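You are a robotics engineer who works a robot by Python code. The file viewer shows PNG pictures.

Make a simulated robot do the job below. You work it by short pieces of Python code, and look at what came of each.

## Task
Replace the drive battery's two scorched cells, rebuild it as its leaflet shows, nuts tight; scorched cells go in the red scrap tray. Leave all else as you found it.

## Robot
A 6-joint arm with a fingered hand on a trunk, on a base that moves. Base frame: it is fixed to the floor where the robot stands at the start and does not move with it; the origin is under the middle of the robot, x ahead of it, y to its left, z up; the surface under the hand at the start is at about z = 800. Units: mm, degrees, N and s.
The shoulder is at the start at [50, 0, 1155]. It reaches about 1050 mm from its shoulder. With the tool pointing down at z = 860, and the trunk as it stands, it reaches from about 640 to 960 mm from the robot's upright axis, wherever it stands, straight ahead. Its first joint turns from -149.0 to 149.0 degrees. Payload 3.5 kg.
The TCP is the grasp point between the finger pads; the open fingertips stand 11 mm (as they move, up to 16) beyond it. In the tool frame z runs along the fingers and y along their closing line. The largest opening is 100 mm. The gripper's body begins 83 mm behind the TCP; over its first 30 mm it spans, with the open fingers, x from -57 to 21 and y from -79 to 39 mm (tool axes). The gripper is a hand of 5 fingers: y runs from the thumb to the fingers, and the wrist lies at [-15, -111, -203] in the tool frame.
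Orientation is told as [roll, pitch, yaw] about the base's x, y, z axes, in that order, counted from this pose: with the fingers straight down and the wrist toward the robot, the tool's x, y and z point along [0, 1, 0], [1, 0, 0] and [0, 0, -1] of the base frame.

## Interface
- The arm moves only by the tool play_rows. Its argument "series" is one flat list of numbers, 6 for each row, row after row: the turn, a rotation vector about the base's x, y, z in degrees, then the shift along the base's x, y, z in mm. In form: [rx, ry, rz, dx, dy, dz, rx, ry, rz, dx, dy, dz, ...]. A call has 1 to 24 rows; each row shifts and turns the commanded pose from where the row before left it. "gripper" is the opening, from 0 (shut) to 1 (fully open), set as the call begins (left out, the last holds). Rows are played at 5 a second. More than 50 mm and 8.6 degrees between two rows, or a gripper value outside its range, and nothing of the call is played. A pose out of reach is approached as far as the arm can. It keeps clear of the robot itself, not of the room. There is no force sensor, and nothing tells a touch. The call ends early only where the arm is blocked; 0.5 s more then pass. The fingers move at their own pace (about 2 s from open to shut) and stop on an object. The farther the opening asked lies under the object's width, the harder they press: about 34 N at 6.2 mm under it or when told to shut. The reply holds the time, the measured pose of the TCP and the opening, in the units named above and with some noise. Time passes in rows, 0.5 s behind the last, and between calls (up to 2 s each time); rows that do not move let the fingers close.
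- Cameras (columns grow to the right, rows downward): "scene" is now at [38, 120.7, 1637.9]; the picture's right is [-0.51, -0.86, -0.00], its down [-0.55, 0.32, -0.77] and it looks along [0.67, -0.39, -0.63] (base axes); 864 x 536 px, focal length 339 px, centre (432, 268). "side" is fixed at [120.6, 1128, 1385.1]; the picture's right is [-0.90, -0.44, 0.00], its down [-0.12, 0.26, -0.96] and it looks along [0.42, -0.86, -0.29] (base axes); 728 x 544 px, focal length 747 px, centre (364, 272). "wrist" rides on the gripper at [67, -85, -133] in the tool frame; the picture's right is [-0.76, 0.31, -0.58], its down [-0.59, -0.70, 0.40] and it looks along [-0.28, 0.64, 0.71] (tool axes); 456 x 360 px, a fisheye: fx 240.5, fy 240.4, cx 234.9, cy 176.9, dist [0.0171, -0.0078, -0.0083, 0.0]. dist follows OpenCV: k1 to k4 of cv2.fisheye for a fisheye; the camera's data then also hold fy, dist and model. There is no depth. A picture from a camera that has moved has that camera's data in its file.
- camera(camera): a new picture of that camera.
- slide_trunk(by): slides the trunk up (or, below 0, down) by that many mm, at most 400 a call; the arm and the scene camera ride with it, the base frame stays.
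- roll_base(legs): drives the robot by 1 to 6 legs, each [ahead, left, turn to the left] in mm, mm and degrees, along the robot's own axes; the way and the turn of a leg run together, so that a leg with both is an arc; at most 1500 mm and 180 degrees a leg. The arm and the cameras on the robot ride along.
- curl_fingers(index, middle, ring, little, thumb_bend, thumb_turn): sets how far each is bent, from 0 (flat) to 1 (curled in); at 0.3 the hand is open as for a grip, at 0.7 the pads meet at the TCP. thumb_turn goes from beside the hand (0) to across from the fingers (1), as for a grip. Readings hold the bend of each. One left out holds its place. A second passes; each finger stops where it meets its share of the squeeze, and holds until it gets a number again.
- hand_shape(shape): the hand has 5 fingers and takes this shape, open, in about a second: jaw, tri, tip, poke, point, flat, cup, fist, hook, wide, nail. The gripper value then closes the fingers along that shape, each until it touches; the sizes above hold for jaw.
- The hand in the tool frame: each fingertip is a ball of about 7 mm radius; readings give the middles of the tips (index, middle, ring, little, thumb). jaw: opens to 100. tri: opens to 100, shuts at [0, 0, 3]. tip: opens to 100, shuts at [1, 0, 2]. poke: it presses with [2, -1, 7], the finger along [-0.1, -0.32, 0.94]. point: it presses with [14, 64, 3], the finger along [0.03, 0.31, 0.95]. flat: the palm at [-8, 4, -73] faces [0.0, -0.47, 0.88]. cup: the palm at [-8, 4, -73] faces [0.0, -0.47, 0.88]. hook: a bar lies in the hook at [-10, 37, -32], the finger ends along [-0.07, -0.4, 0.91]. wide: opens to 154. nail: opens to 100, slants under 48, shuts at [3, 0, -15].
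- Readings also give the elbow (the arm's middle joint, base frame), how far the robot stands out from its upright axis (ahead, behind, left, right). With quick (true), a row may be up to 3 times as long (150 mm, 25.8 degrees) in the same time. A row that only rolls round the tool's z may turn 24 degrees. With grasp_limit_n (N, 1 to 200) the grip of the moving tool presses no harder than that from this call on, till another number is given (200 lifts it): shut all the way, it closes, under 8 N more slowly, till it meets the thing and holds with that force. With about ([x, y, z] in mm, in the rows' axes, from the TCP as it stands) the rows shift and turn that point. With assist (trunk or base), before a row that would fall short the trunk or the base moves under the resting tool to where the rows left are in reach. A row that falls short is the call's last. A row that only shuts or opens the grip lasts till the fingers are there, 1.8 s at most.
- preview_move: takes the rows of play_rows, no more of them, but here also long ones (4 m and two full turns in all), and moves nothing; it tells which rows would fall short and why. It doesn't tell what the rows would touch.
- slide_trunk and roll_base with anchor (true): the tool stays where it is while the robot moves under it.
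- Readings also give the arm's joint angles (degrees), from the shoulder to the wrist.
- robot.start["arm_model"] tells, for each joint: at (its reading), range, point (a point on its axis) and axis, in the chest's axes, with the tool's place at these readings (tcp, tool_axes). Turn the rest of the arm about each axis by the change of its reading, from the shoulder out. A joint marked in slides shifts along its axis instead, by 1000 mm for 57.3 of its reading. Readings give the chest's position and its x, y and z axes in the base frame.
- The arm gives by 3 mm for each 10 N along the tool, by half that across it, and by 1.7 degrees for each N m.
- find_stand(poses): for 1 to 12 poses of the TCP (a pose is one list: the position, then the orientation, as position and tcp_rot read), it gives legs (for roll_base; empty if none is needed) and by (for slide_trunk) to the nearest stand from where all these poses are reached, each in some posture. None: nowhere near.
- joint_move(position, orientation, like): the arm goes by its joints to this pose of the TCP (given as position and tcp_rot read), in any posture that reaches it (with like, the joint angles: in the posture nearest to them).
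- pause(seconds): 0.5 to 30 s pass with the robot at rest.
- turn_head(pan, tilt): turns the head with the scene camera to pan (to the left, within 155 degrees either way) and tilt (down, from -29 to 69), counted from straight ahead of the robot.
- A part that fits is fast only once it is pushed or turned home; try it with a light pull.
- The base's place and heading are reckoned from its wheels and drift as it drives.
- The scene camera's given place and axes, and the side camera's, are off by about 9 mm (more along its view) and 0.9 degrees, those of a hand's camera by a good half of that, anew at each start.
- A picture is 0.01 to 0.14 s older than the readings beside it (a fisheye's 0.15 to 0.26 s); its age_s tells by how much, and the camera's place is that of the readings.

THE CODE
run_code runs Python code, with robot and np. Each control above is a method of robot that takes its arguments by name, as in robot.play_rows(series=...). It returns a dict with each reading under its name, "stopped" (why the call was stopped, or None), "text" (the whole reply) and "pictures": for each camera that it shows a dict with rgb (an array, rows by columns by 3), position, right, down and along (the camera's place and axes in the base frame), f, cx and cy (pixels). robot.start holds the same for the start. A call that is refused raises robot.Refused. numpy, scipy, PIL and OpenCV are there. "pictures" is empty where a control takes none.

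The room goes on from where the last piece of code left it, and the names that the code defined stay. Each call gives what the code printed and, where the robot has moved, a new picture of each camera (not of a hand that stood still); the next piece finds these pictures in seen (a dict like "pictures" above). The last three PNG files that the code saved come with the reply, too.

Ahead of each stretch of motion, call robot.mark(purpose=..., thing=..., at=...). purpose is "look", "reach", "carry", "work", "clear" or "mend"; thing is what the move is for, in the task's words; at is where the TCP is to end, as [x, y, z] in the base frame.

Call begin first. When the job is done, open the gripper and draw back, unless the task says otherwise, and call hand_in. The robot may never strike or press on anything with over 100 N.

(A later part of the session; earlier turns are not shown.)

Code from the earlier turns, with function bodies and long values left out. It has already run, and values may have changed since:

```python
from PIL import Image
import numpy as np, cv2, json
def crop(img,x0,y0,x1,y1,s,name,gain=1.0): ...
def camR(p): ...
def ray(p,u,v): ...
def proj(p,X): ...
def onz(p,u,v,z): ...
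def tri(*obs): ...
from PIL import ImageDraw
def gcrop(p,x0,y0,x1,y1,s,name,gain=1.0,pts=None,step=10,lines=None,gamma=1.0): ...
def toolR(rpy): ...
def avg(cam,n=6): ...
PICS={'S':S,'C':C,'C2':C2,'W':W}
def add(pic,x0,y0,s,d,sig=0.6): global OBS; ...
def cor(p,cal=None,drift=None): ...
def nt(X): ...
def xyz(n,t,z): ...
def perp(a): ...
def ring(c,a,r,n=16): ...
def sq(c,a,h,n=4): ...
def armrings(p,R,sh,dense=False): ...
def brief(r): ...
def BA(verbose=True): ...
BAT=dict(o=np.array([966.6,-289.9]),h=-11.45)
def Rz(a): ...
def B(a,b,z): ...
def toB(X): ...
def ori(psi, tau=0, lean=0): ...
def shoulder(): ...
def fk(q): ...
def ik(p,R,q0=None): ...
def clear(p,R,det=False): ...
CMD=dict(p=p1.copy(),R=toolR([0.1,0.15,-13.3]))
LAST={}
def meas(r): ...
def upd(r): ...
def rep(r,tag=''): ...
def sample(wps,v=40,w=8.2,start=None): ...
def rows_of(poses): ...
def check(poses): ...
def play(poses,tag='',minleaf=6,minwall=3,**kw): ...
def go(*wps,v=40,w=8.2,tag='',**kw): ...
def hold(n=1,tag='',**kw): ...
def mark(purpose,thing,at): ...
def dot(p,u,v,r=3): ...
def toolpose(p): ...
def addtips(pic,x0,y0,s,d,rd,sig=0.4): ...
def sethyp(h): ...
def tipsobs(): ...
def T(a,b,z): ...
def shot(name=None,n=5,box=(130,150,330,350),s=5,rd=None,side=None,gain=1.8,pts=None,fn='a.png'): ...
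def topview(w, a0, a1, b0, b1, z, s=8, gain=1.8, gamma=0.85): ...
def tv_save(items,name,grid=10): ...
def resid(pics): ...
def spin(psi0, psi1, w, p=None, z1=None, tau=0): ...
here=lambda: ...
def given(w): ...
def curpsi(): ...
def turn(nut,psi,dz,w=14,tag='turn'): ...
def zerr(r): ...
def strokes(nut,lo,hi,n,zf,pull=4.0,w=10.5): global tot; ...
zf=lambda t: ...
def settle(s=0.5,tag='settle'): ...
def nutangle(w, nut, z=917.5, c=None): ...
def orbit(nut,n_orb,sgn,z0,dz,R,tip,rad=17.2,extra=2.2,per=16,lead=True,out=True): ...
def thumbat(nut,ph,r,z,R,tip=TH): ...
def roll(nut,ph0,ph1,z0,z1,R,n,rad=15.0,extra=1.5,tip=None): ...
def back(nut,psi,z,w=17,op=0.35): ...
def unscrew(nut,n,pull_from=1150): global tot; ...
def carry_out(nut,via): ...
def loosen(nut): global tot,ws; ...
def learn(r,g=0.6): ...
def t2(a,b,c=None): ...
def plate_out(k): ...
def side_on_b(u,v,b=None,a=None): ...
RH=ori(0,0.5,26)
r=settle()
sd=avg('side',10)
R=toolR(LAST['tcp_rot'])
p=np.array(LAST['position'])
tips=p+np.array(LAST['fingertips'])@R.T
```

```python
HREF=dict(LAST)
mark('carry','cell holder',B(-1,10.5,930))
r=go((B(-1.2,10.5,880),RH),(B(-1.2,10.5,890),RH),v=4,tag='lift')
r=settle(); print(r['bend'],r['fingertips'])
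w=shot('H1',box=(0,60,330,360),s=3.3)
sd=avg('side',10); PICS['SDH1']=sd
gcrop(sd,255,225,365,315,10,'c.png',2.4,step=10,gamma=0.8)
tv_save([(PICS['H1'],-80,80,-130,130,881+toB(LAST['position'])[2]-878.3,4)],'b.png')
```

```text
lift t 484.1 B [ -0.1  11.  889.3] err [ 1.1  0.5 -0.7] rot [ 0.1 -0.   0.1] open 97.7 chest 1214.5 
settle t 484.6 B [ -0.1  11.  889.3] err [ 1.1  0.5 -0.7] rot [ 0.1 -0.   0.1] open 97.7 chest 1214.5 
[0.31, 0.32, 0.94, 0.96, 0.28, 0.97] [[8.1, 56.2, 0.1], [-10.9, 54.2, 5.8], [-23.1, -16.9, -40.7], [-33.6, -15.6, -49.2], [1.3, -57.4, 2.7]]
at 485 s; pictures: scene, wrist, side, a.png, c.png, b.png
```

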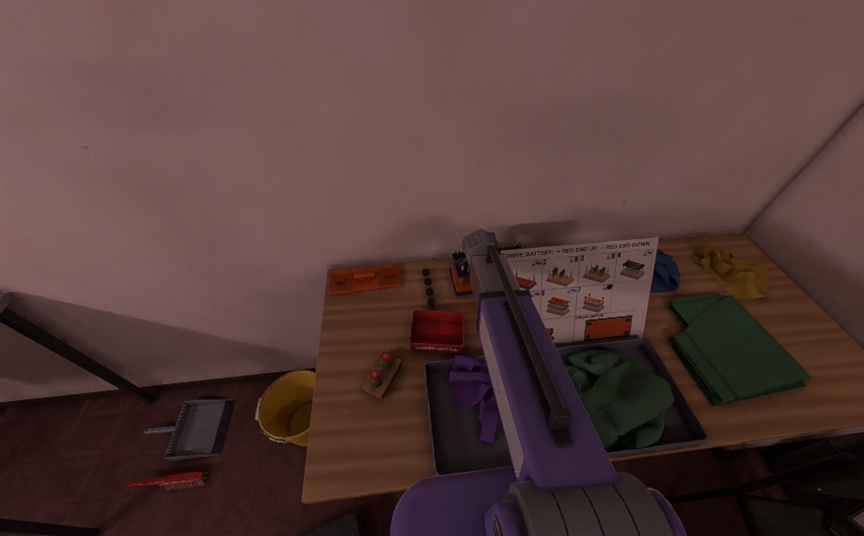

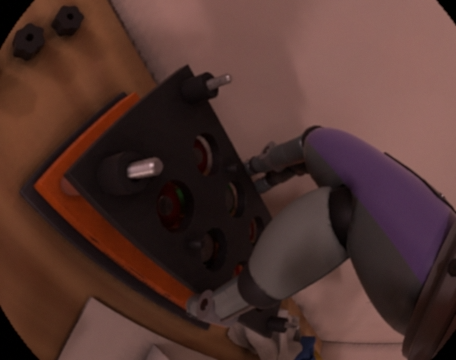

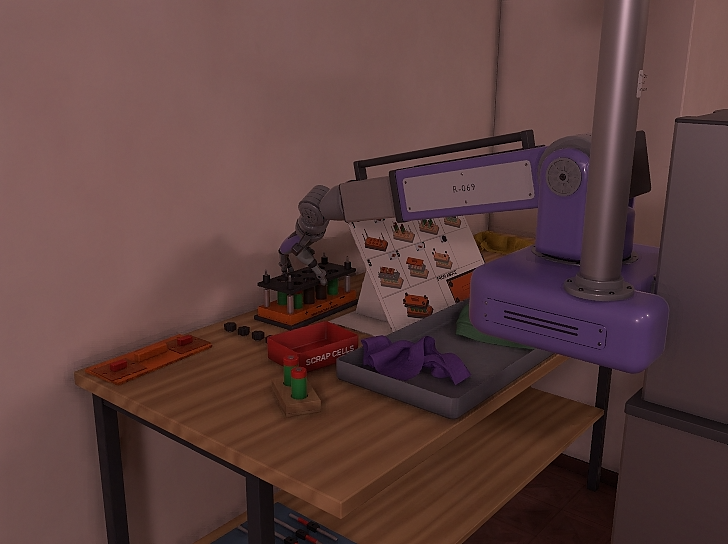

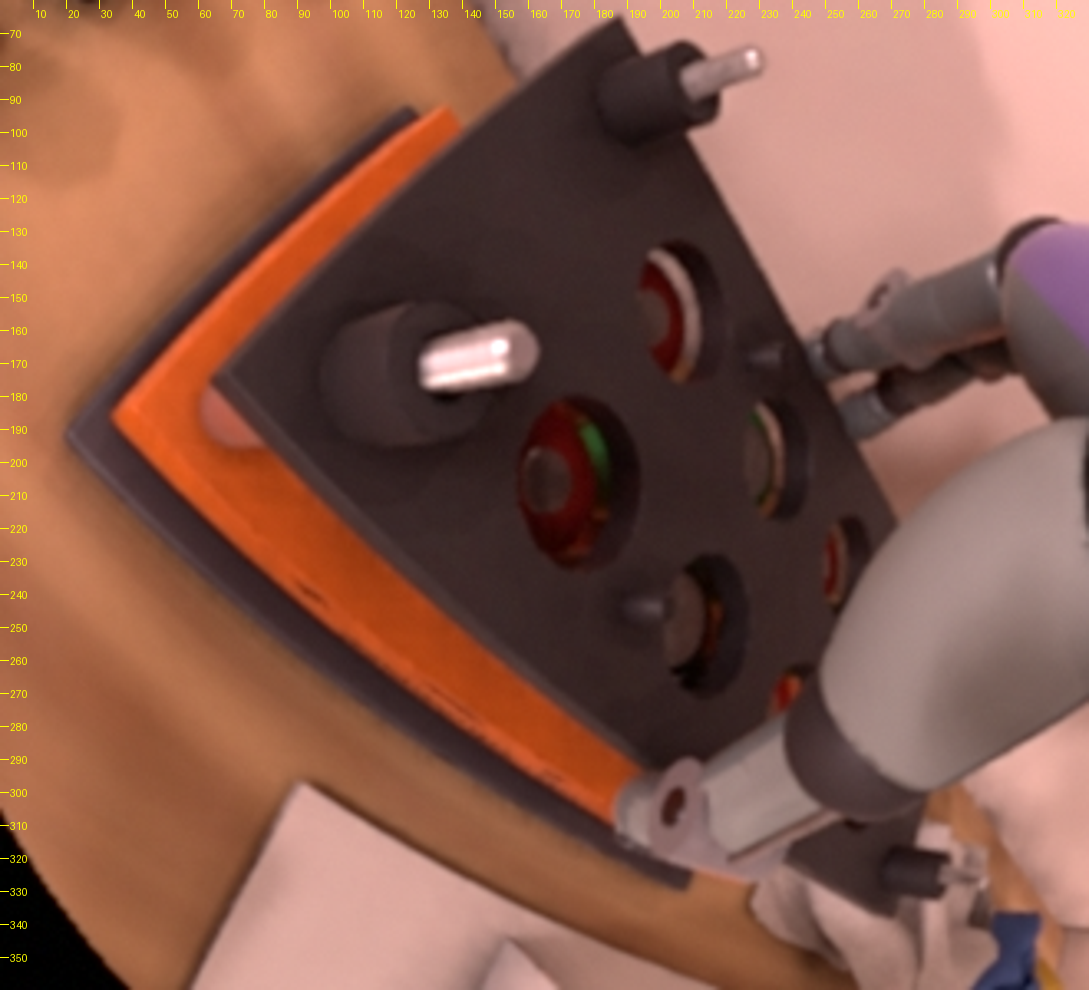

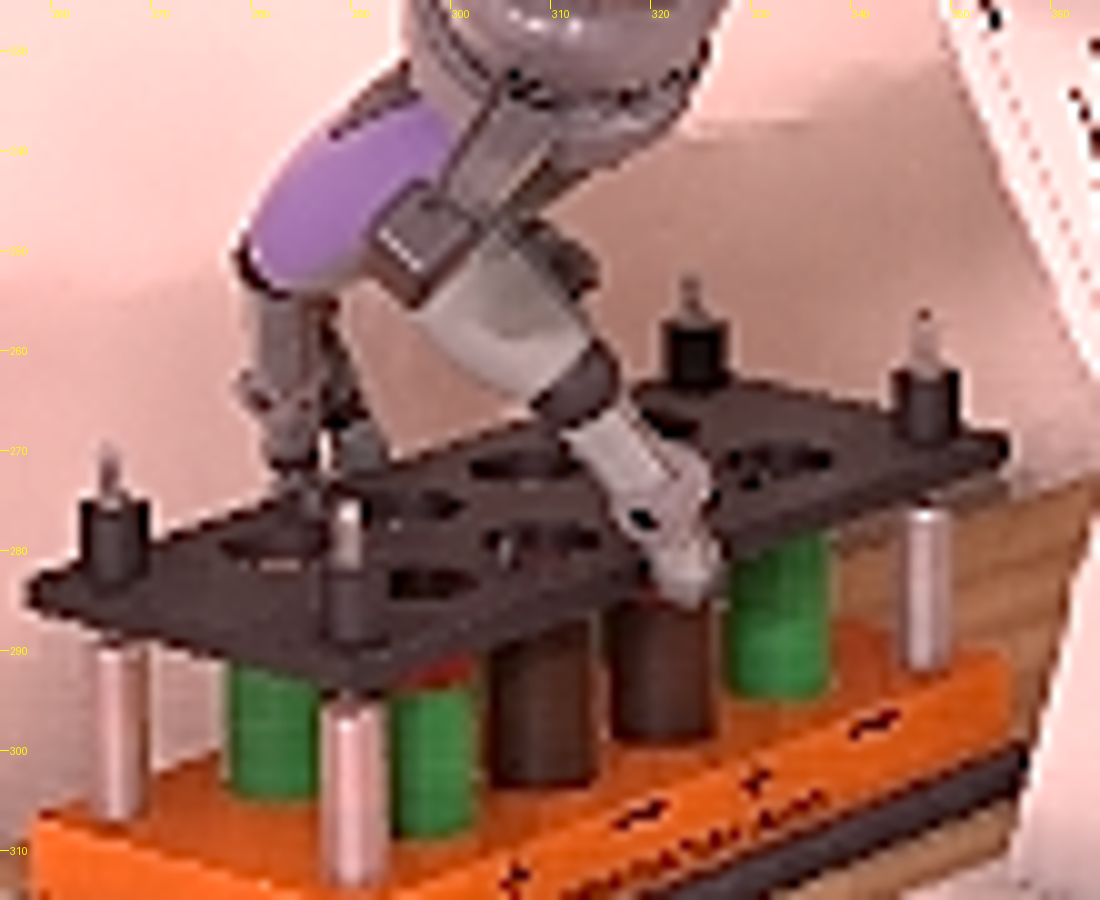

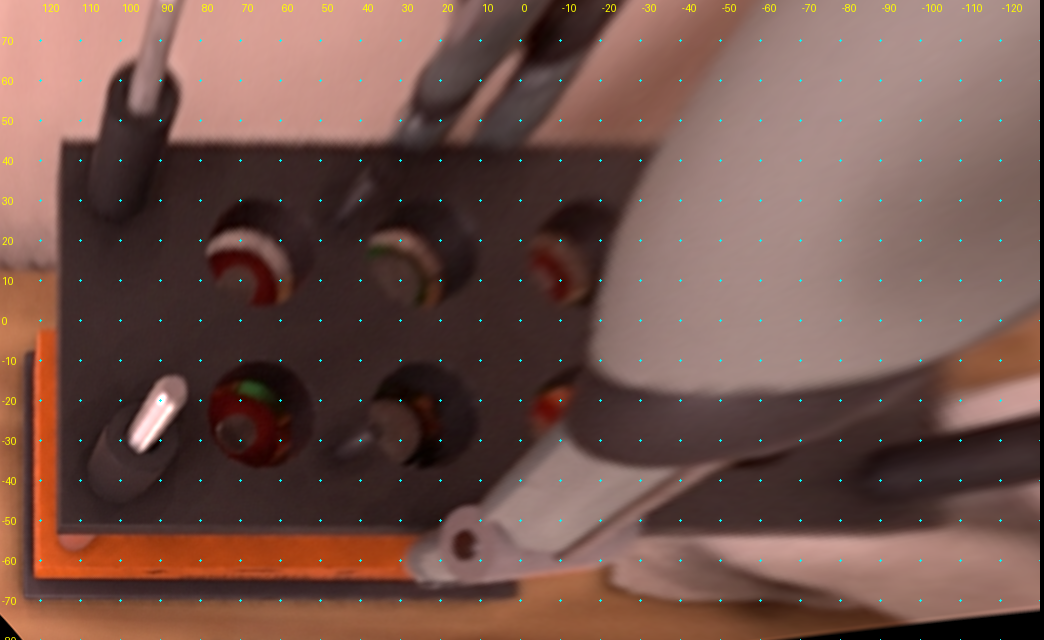

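```python
r=go((B(-1.2,10.5,938),RH),v=7,tag='lift')
r=settle(); print(r['bend'],r['fingertips'])
w=shot('H2',box=(0,60,330,360),s=3.3)
sd=avg('side',10); PICS['SDH2']=sd
gcrop(sd,250,215,365,330,10,'c.png',2.4,step=10,gamma=0.8)
tv_save([(PICS['H2'],-80,80,-130,130,881+toB(LAST['position'])[2]-878.3,4)],'b.png')
```

```text
lift t 486.7 B [ -0.9  11.4 936.2] err [ 0.3  0.9 -1.8] rot [0.1 0.1 0. ] open 83.1 chest 1214.9 
settle t 487.2 B [ -1.   11.3 936.2] err [ 0.2  0.8 -1.8] rot [0.1 0.1 0. ] open 83.1 chest 1214.9 
[0.39, 0.37, 0.94, 0.96, 0.31, 0.98] [[8.3, 47.5, 2.4], [-10.1, 47.3, 5.4], [-23.1, -16.9, -40.7], [-33.6, -15.6, -49.2], [0.8, -50.8, 4.1]]
at 487 s; pictures: scene, wrist, side, a.png, c.png, b.png
```

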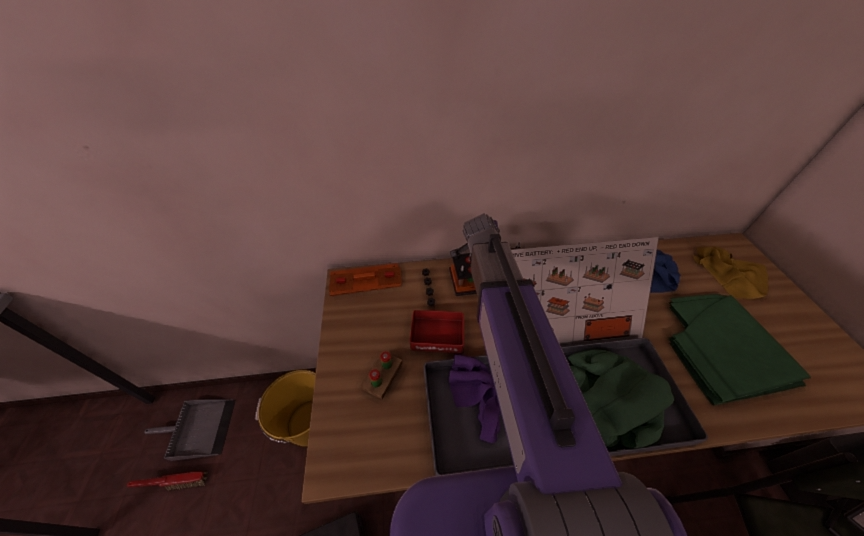

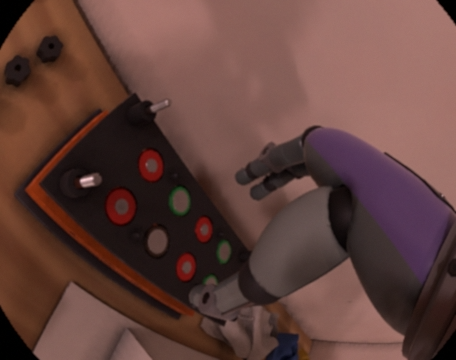

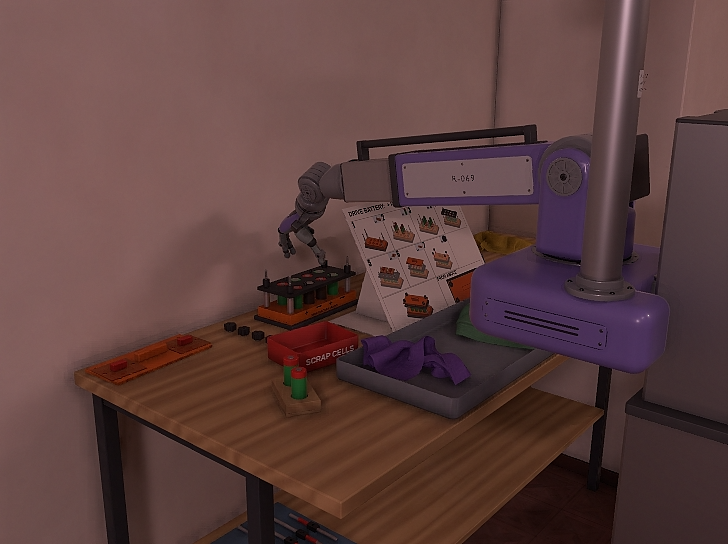

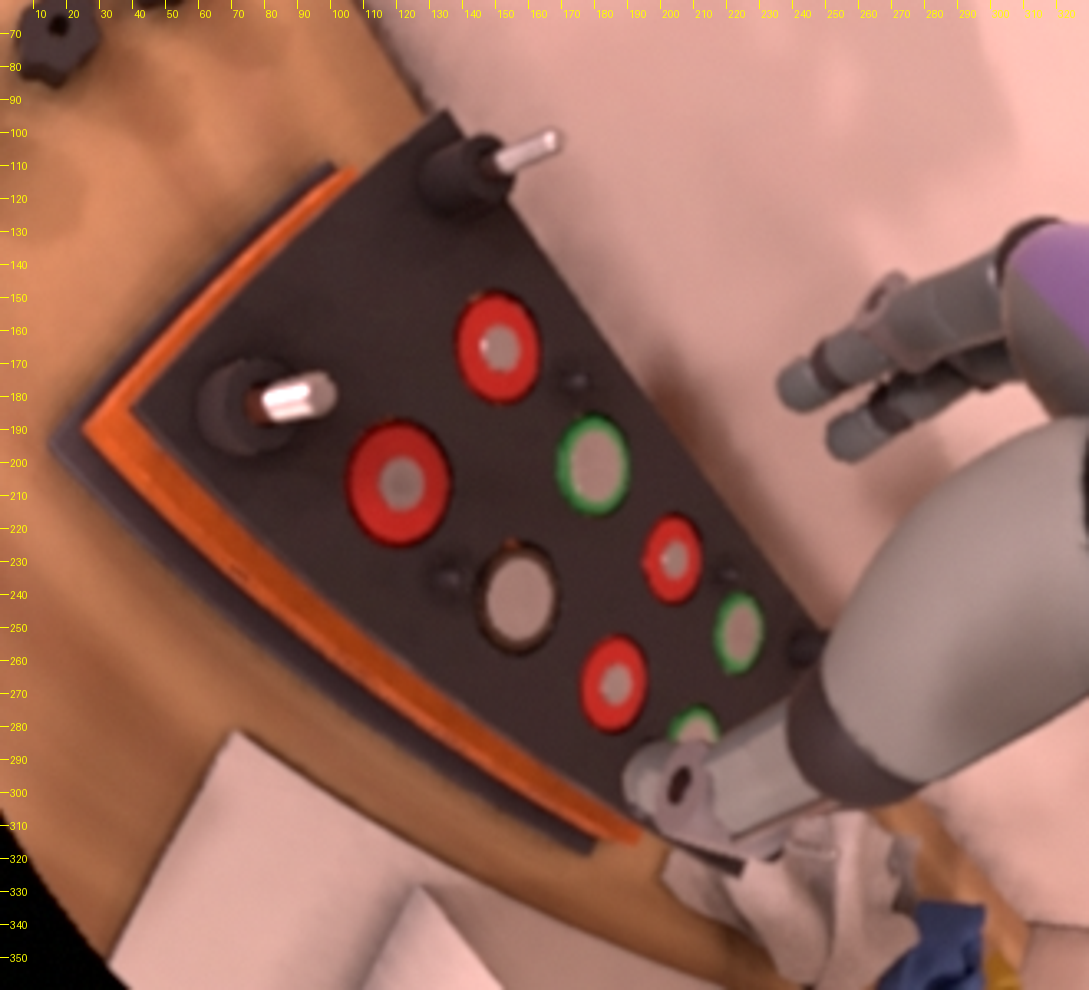

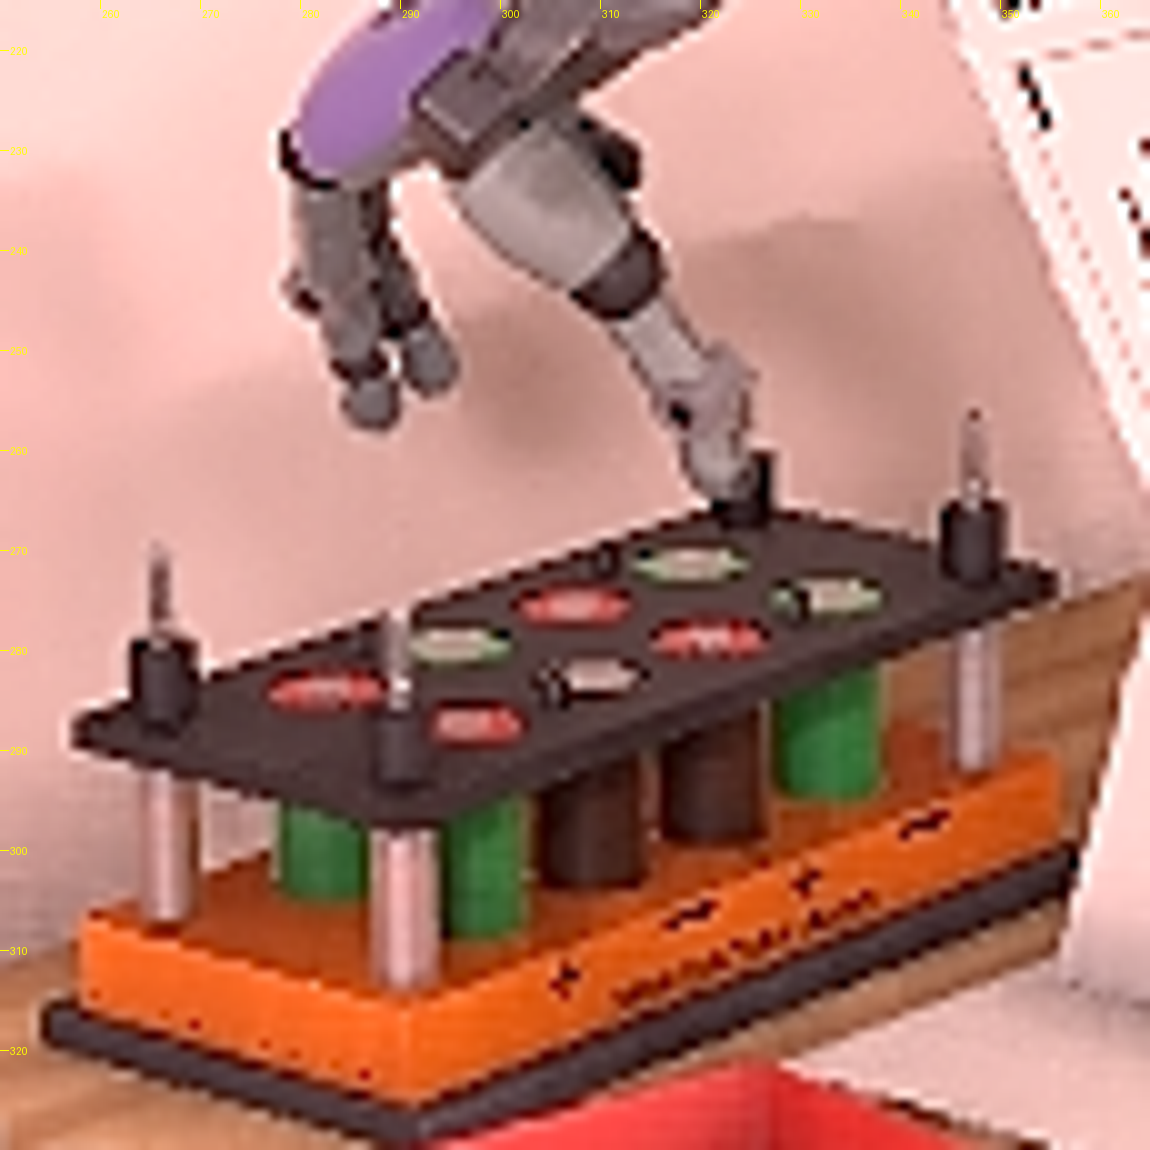

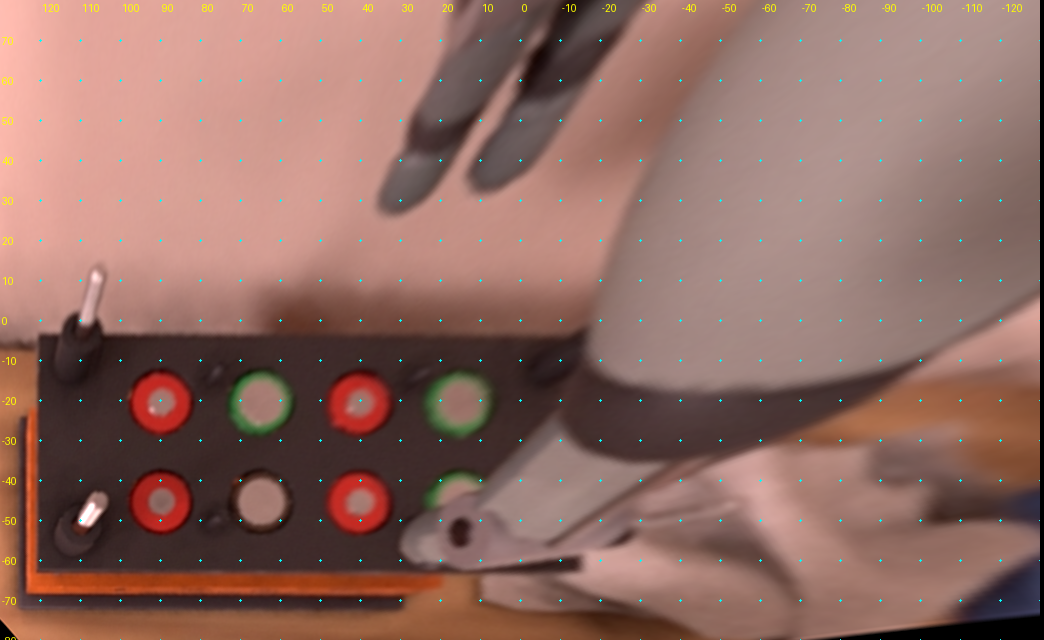

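```python
def tipsW(rd):
    R=toolR(rd['tcp_rot']); return np.array(rd['position'])+np.array(rd['fingertips'])@R.T
def crop_im(p,box,s,gain,pts=None,circ=None,gamma=0.8,lines=None):
    gcrop(p,*box,s,'tmp.jpg',gain,step=10,gamma=gamma,pts=pts,lines=lines); im=Image.open('tmp.jpg').copy()
    if circ is not None:
        d=ImageDraw.Draw(im)
        for u,v,r in circ: d.ellipse([(u-r-box[0])*s,(v-r-box[1])*s,(u+r-box[0])*s,(v+r-box[1])*s],outline=(255,255,0))
    return im
def sheet(ims,cols,name):
    w=max(i.width for i in ims); h=max(i.height for i in ims); rows=-(-len(ims)//cols)
    o=Image.new('RGB',(w*cols,h*rows))
    for k,i in enumerate(ims): o.paste(i,((k%cols)*w,(k//cols)*h))
    o.save(name)
def circs(p,X,r=7):
    q=cor(p); uv=proj(q,X); d=np.linalg.norm(X-q['position'],axis=1); return [(u,v,q['f']*r/dd) for (u,v),dd in zip(uv,d)]
ims=[];ims2=[];ims3=[]
for k in ['H0','H1','H2']:
    w=PICS[k]; t=tipsW(w['rd'])[[0,1,4]]
    ims.append(crop_im(w,(220,130,300,210),5,2.4,circ=circs(w,t)))
    ims3.append(crop_im(w,(170,265,250,345),5,2.0,circ=circs(w,t)))
    s=PICS['SD'+k]; c=proj(cor(s),t.mean(0)); y=int(c[1])
    ims2.append(crop_im(s,(272,y-22,336,y+18),9,2.4,circ=circs(s,t)))
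sheet(ims+ims3,3,'a.png'); sheet(ims2,2,'c.png')
```

```text
at 487 s; pictures: a.png, c.png
```

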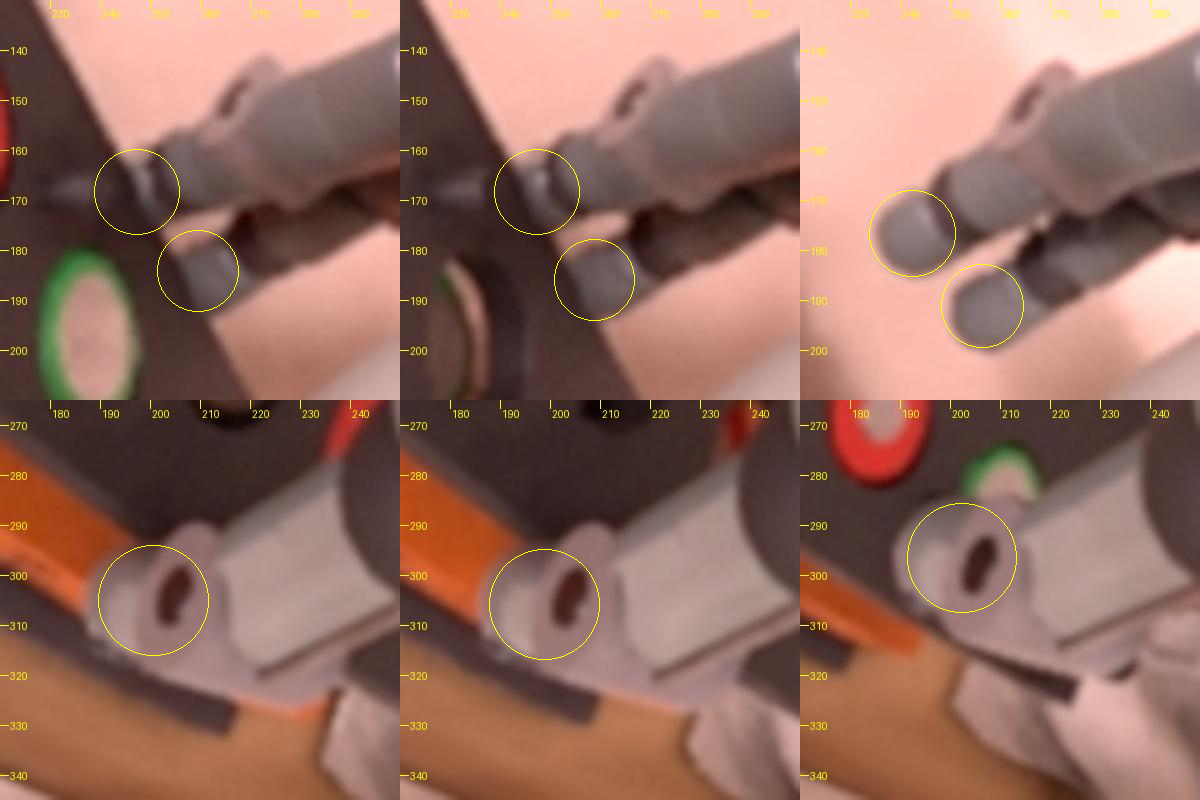

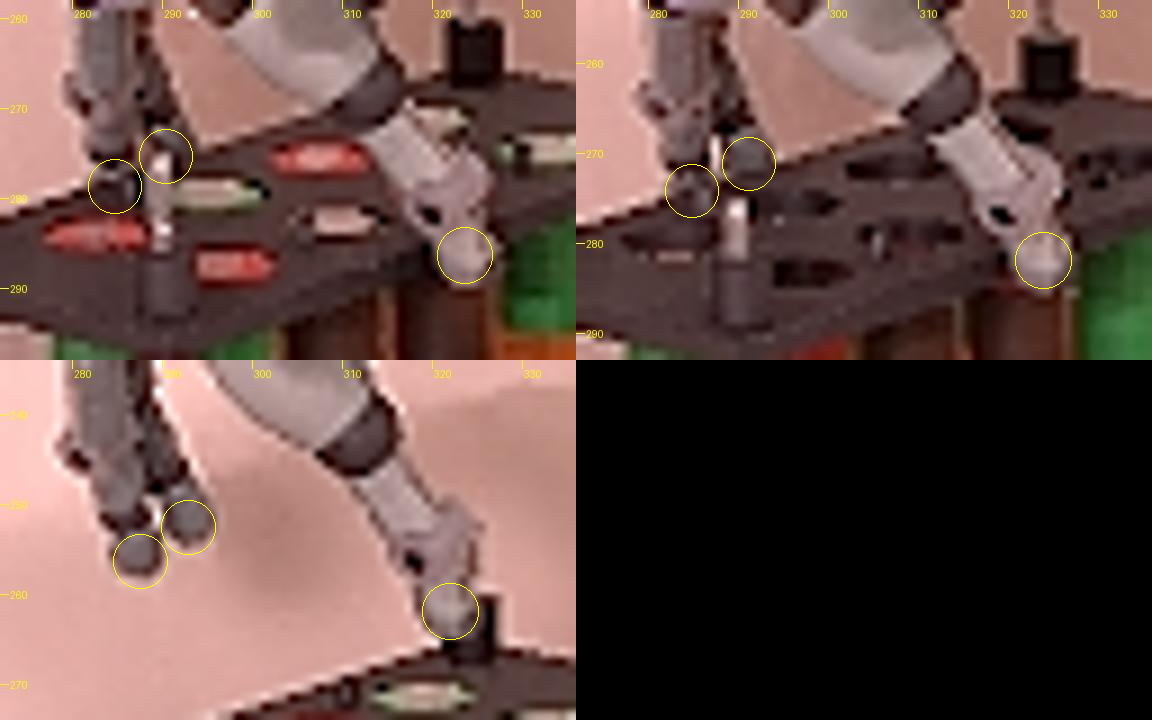

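```python
TP=np.array([[8.1,56.2,0.1],[-10.4,55.4,4.7],[0.6,-57,2.6]])
for psi in (0,-3,-5):
  for tau in (3,4.5):
    for lean in (22,26,30):
        R=ori(psi,tau,lean); d=(TP@R.T)@Rz(BAT['h'])
        out=[]
        for hb in (0,3,6,10):
            z=876-d[2,2]
            out.append(clear(B(0,hb,z),R)['leaf'])
        print(psi,tau,lean,'TCPz %.1f'%z,'tips z',(z+d[:,2]).round(1),'b',d[:,1].round(1),'a',d[:,0].round(1),out)
```

```text
0 3 22 TCPz 875.9 tips z [870.  872.7 876. ] b [  6.4 -12.5   0.7] a [ 56.1  55.1 -57.1] [5, 5, 5, 7]
0 3 26 TCPz 875.9 tips z [869.6 873.6 876. ] b [  5.9 -12.7   0.7] a [ 56.1  55.1 -57.1] [9, 12, 15, 18]
0 3 30 TCPz 876.0 tips z [869.3 874.6 876. ] b [  5.5 -12.8   0.7] a [ 56.1  55.1 -57.1] [21, 24, 27, 30]
0 4.5 22 TCPz 874.5 tips z [867.3 870.  876. ] b [  5.8 -13.    1.3] a [ 56.   54.9 -57. ] [9, 9, 10, 12]
0 4.5 26 TCPz 874.6 tips z [867. 871. 876.] b [  5.3 -13.3   1.4] a [ 56.   54.9 -57. ] [14, 16, 18, 22]
0 4.5 30 TCPz 874.7 tips z [866.7 872.  876. ] b [  4.8 -13.5   1.5] a [ 56.   54.9 -57. ] [24, 27, 30, 33]
-3 3 22 TCPz 875.9 tips z [870.  872.7 876. ] b [  3.4 -15.4   3.7] a [ 56.4  54.3 -56.9] [9, 9, 11, 13]
-3 3 26 TCPz 875.9 tips z [869.6 873.6 876. ] b [  3.  -15.5   3.7] a [ 56.4  54.3 -56.9] [16, 19, 21, 25]
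-3 3 30 TCPz 876.0 tips z [869.3 874.6 876. ] b [  2.5 -15.7   3.7] a [ 56.3  54.3 -56.9] [28, 31, 33, 37]
-3 4.5 22 TCPz 874.5 tips z [867.3 870.  876. ] b [  2.9 -15.9   4.2] a [ 56.2  54.1 -56.9] [14, 14, 15, 18]
-3 4.5 26 TCPz 874.6 tips z [867. 871. 876.] b [  2.4 -16.2   4.3] a [ 56.2  54.1 -56.9] [21, 23, 25, 28]
-3 4.5 30 TCPz 874.7 tips z [866.7 872.  876. ] b [  1.8 -16.4   4.4] a [ 56.2  54.1 -56.9] [32, 34, 37, 40]
-5 3 22 TCPz 875.9 tips z [870.  872.7 876. ] b [  1.5 -17.2   5.7] a [ 56.5  53.8 -56.8] [12, 13, 15, 18]
-5 3 26 TCPz 875.9 tips z [869.6 873.6 876. ] b [  1.  -17.4   5.7] a [ 56.4  53.8 -56.8] [21, 23, 26, 29]
-5 3 30 TCPz 876.0 tips z [869.3 874.6 876. ] b [  0.6 -17.6   5.7] a [ 56.4  53.8 -56.8] [33, 35, 38, 42]
-5 4.5 22 TCPz 874.5 tips z [867.3 870.  876. ] b [  0.9 -17.8   6.2] a [ 56.3  53.5 -56.7] [15, 17, 19, 22]
-5 4.5 26 TCPz 874.6 tips z [867. 871. 876.] b [  0.4 -18.    6.3] a [ 56.3  53.5 -56.7] [24, 27, 30, 33]
-5 4.5 30 TCPz 874.7 tips z [866.7 872.  876. ] b [ -0.1 -18.3   6.4] a [ 56.2  53.5 -56.7] [36, 39, 41, 45]
at 487 s; pictures: none, as the robot has not moved
```

```python
RH=ori(0,2.5,27); HB=2
mark('mend','cell holder',B(0.2,HB,875.3))
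r=robot.curl_fingers(index=.23,middle=.23,thumb_bend=.15); rep(r,'open'); print(r['bend'],r['fingertips'])
tp=np.array(r['fingertips']); assert tp[0,1]>62 and tp[1,1]>62 and tp[4,1]<-62.5
learn(r,1.0)
wps=[(B(0.2,HB,905),RH,20),(B(0.2,HB,890),RH,12),(B(0.2,HB,875.5),RH,7)]
print(check(sample(wps)))
r=go(*wps,tag='down')
r=settle()
def hshow(name,z=881,box=(0,60,330,360)):
    w=shot(name,box=None); sd=avg('side',10); PICS['SD'+name]=sd
    t=tipsW(LAST)[[0,1,4]]; print('tips',[toB(x).round(1) for x in t],LAST.get('bend'))
    crop_im(w,box,3.3,1.8,circ=circs(w,t),gamma=0.85).save('a.png')
    c=proj(cor(sd),t.mean(0)); x,y=int(c[0]),int(c[1])
    crop_im(sd,(x-52,y-40,x+62,y+45),10,2.4,circ=circs(sd,t)).save('c.png')
    return w,sd
w,sd=hshow('H3')
```

```text
open t 488.3 B [ -1.   11.3 936.2] err [ 0.2  0.8 -1.8] rot [0.1 0.1 0. ] open 112.3 chest 1214.9 
[0.24, 0.23, 0.94, 0.96, 0.16, 0.98] [[7.1, 63.7, -4.0], [-11.9, 69.9, 1.0], [-23.1, -16.9, -40.7], [-33.6, -15.6, -49.2], [-1.4, -62.4, 1.1]]
Traceback (most recent call last):
  File "code77", line 4, in <module>
    tp=np.array(r['fingertips']); assert tp[0,1]>62 and tp[1,1]>62 and tp[4,1]<-62.5
                                         ^^^^^^^^^^^^^^^^^^^^^^^^^^^^^^^^^^^^^^^^^^^
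AssertionError
at 488 s; pictures: scene, wrist, side
```

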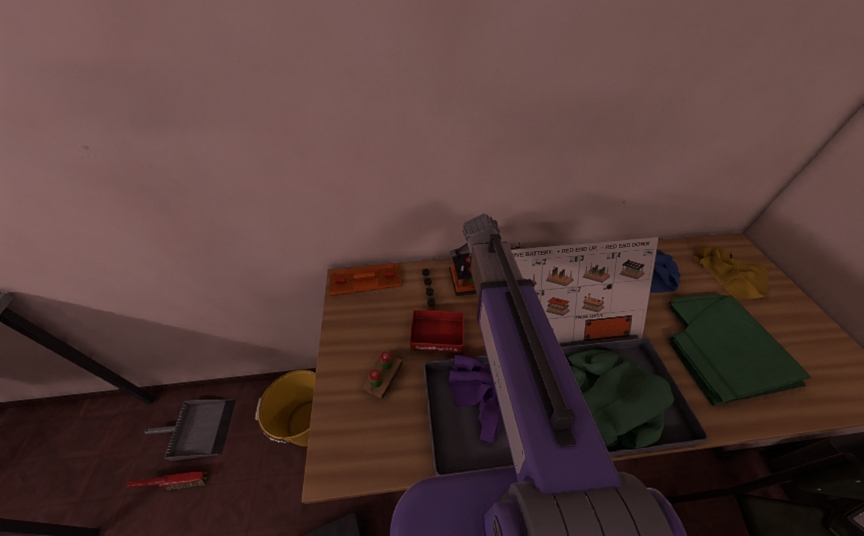

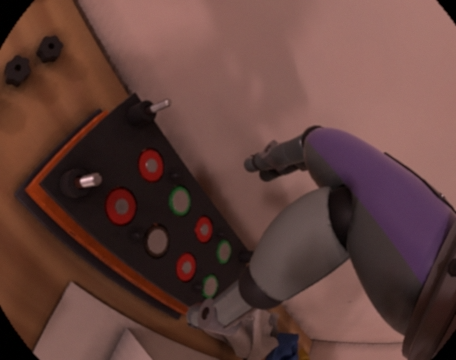

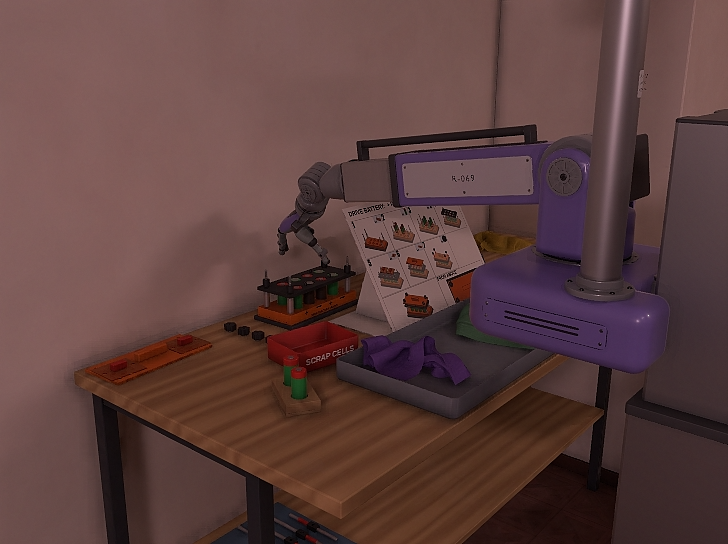

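```python
wps=[(B(-0.5,HB,905),RH,20),(B(-0.5,HB,890),RH,12),(B(-0.5,HB,875.8),RH,7)]
print(check(sample(wps)))
r=go(*wps,tag='down')
r=settle()
def hshow(name,z=881,box=(0,60,330,360)):
    w=shot(name,box=None); sd=avg('side',10); PICS['SD'+name]=sd
    t=tipsW(LAST)[[0,1,4]]; print('tips',[toB(x).round(1) for x in t],LAST.get('bend'))
    crop_im(w,box,3.3,1.8,circ=circs(w,t),gamma=0.85).save('a.png')
    c=proj(cor(sd),t.mean(0)); x,y=int(c[0]),int(c[1])
    crop_im(sd,(x-52,y-40,x+62,y+45),10,2.4,circ=circs(sd,t)).save('c.png')
    return w,sd
w,sd=hshow('H3')
tv_save([(PICS['H3'],-80,80,-130,130,880,4)],'b.png')
```

```text
{'n': 6, 'leaf': 13, 'wall': 71, 'table': 96, 'ext': (6.5, 7.4), 'q4': 30, 'q5': (-44, -41), 'q6': 4}
down t 489.8 B [ -0.9   3.4 874.8] err [-0.4  1.4 -1. ] rot [-0.3 -0.3  0.1] open 113.4 chest 1214.9 
settle t 490.3 B [ -1.1   3.5 874.9] err [-0.6  1.5 -0.9] rot [-0.2 -0.3  0.1] open 113.4 chest 1214.9 
tips [array([ 64.1,  10.4, 873.5]), array([ 68.7,  -8.9, 877.1]), array([-63.5,   2.9, 876.6])] [0.23, 0.23, 0.94, 0.96, 0.16, 0.98]
at 490 s; pictures: scene, wrist, side, a.png, c.png, b.png
```

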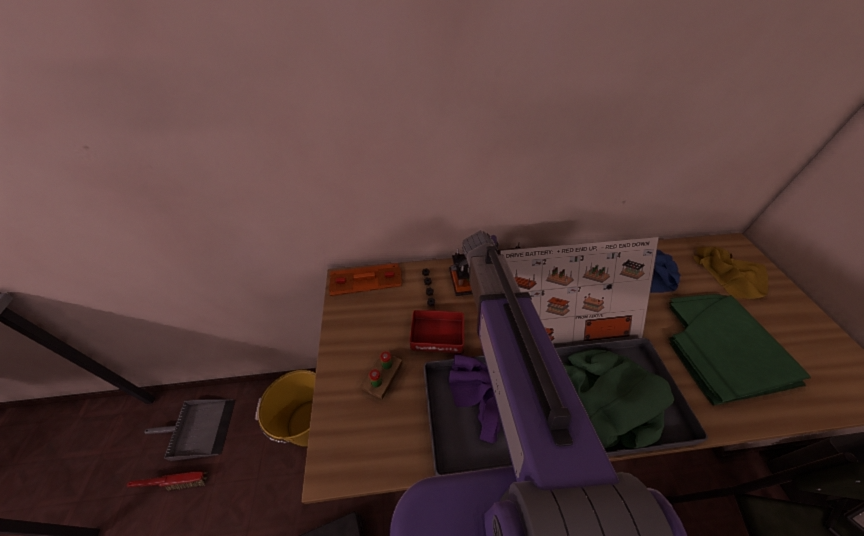

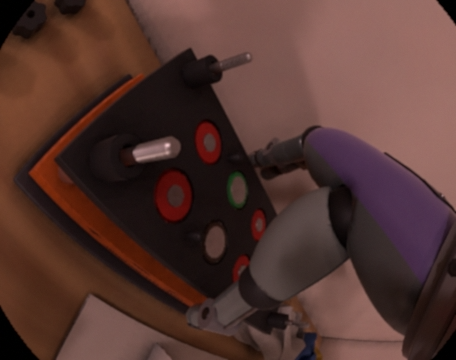

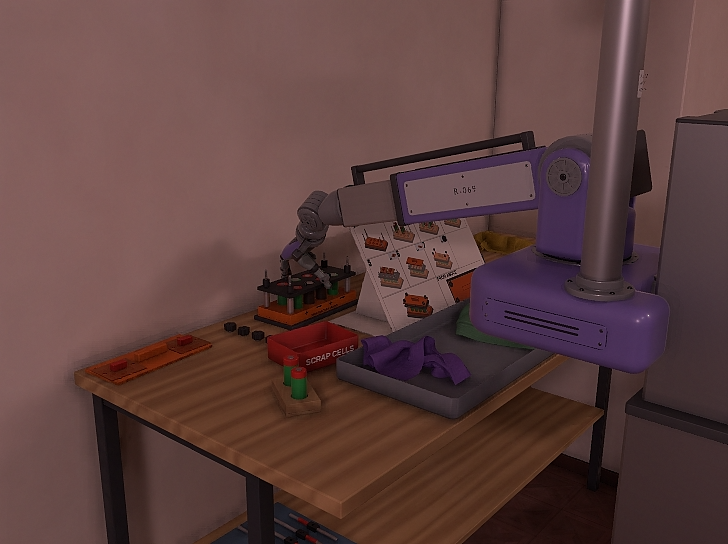

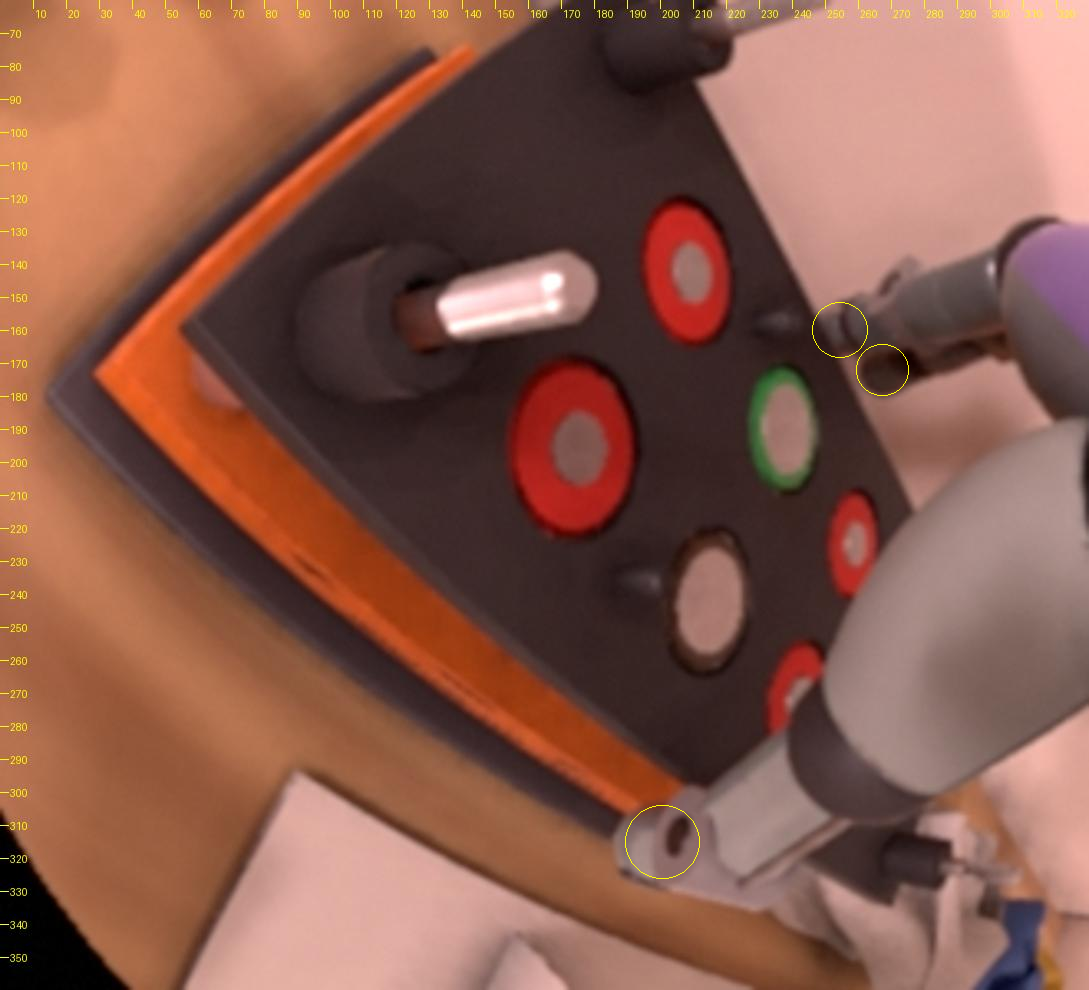

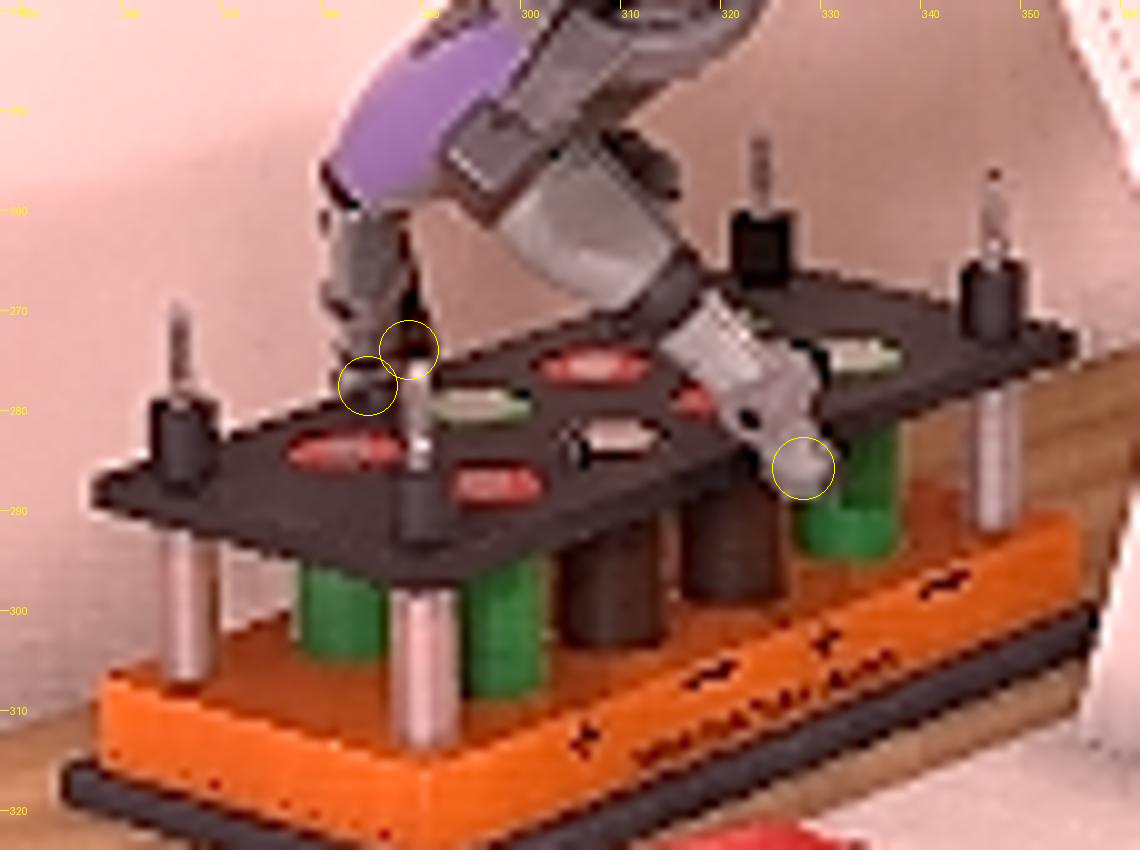

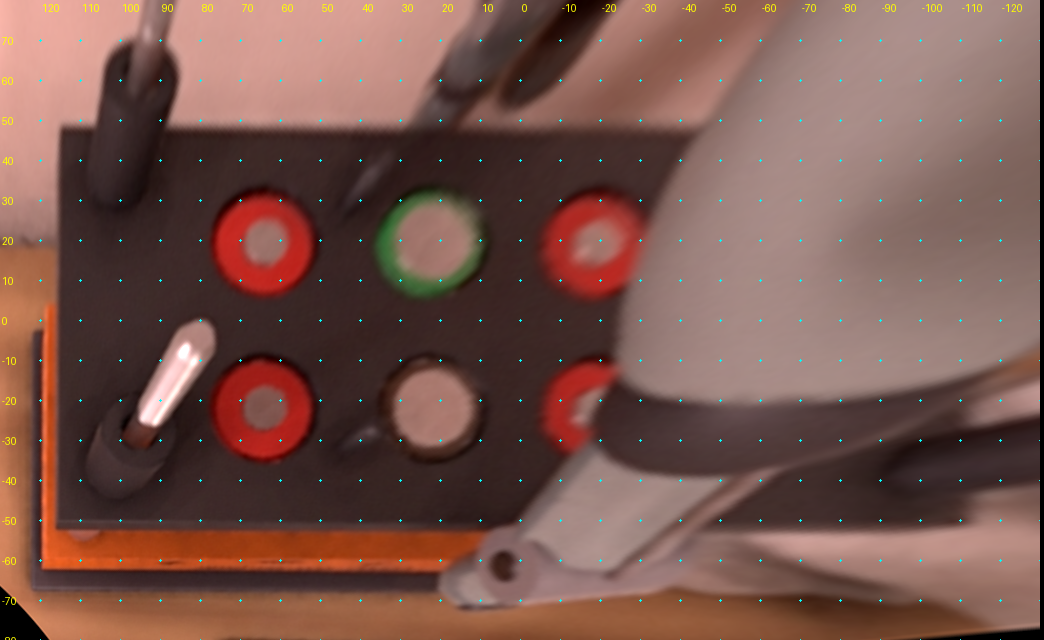

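```python
P0=toB(LAST['position'])
p1=CMD['p']+[0,0,-0.8]
r=play([(p1,RH)]*7,'grip',gripper=0.88,grasp_limit_n=22)
print(r['shape'],r['fingertips'])
w,sd=hshow('H4')
tv_save([(PICS['H4'],-80,80,-130,130,880,4)],'b.png')
```

```text
grip t 492.2 B [ -0.4   3.5 875.8] err [0.1 1.5 0.8] rot [ 0.  -0.5  0.3] open 98.9 chest 1214.9 
tri [[8.2, 57.9, -0.3], [-9.1, 54.1, 4.7], [-22.8, -19.9, -53.1], [-32.2, -17.7, -62.1], [-0.2, -55.0, 3.4]]
tips [array([ 57.5,  10.1, 870.6]), array([ 53.5,  -7.5, 874.1]), array([-55.5,   2.6, 874.5])] [0.29, 0.33, 1.0, 1.0, 0.3, 0.98]
at 492 s; pictures: scene, wrist, side, a.png, c.png, b.png
```

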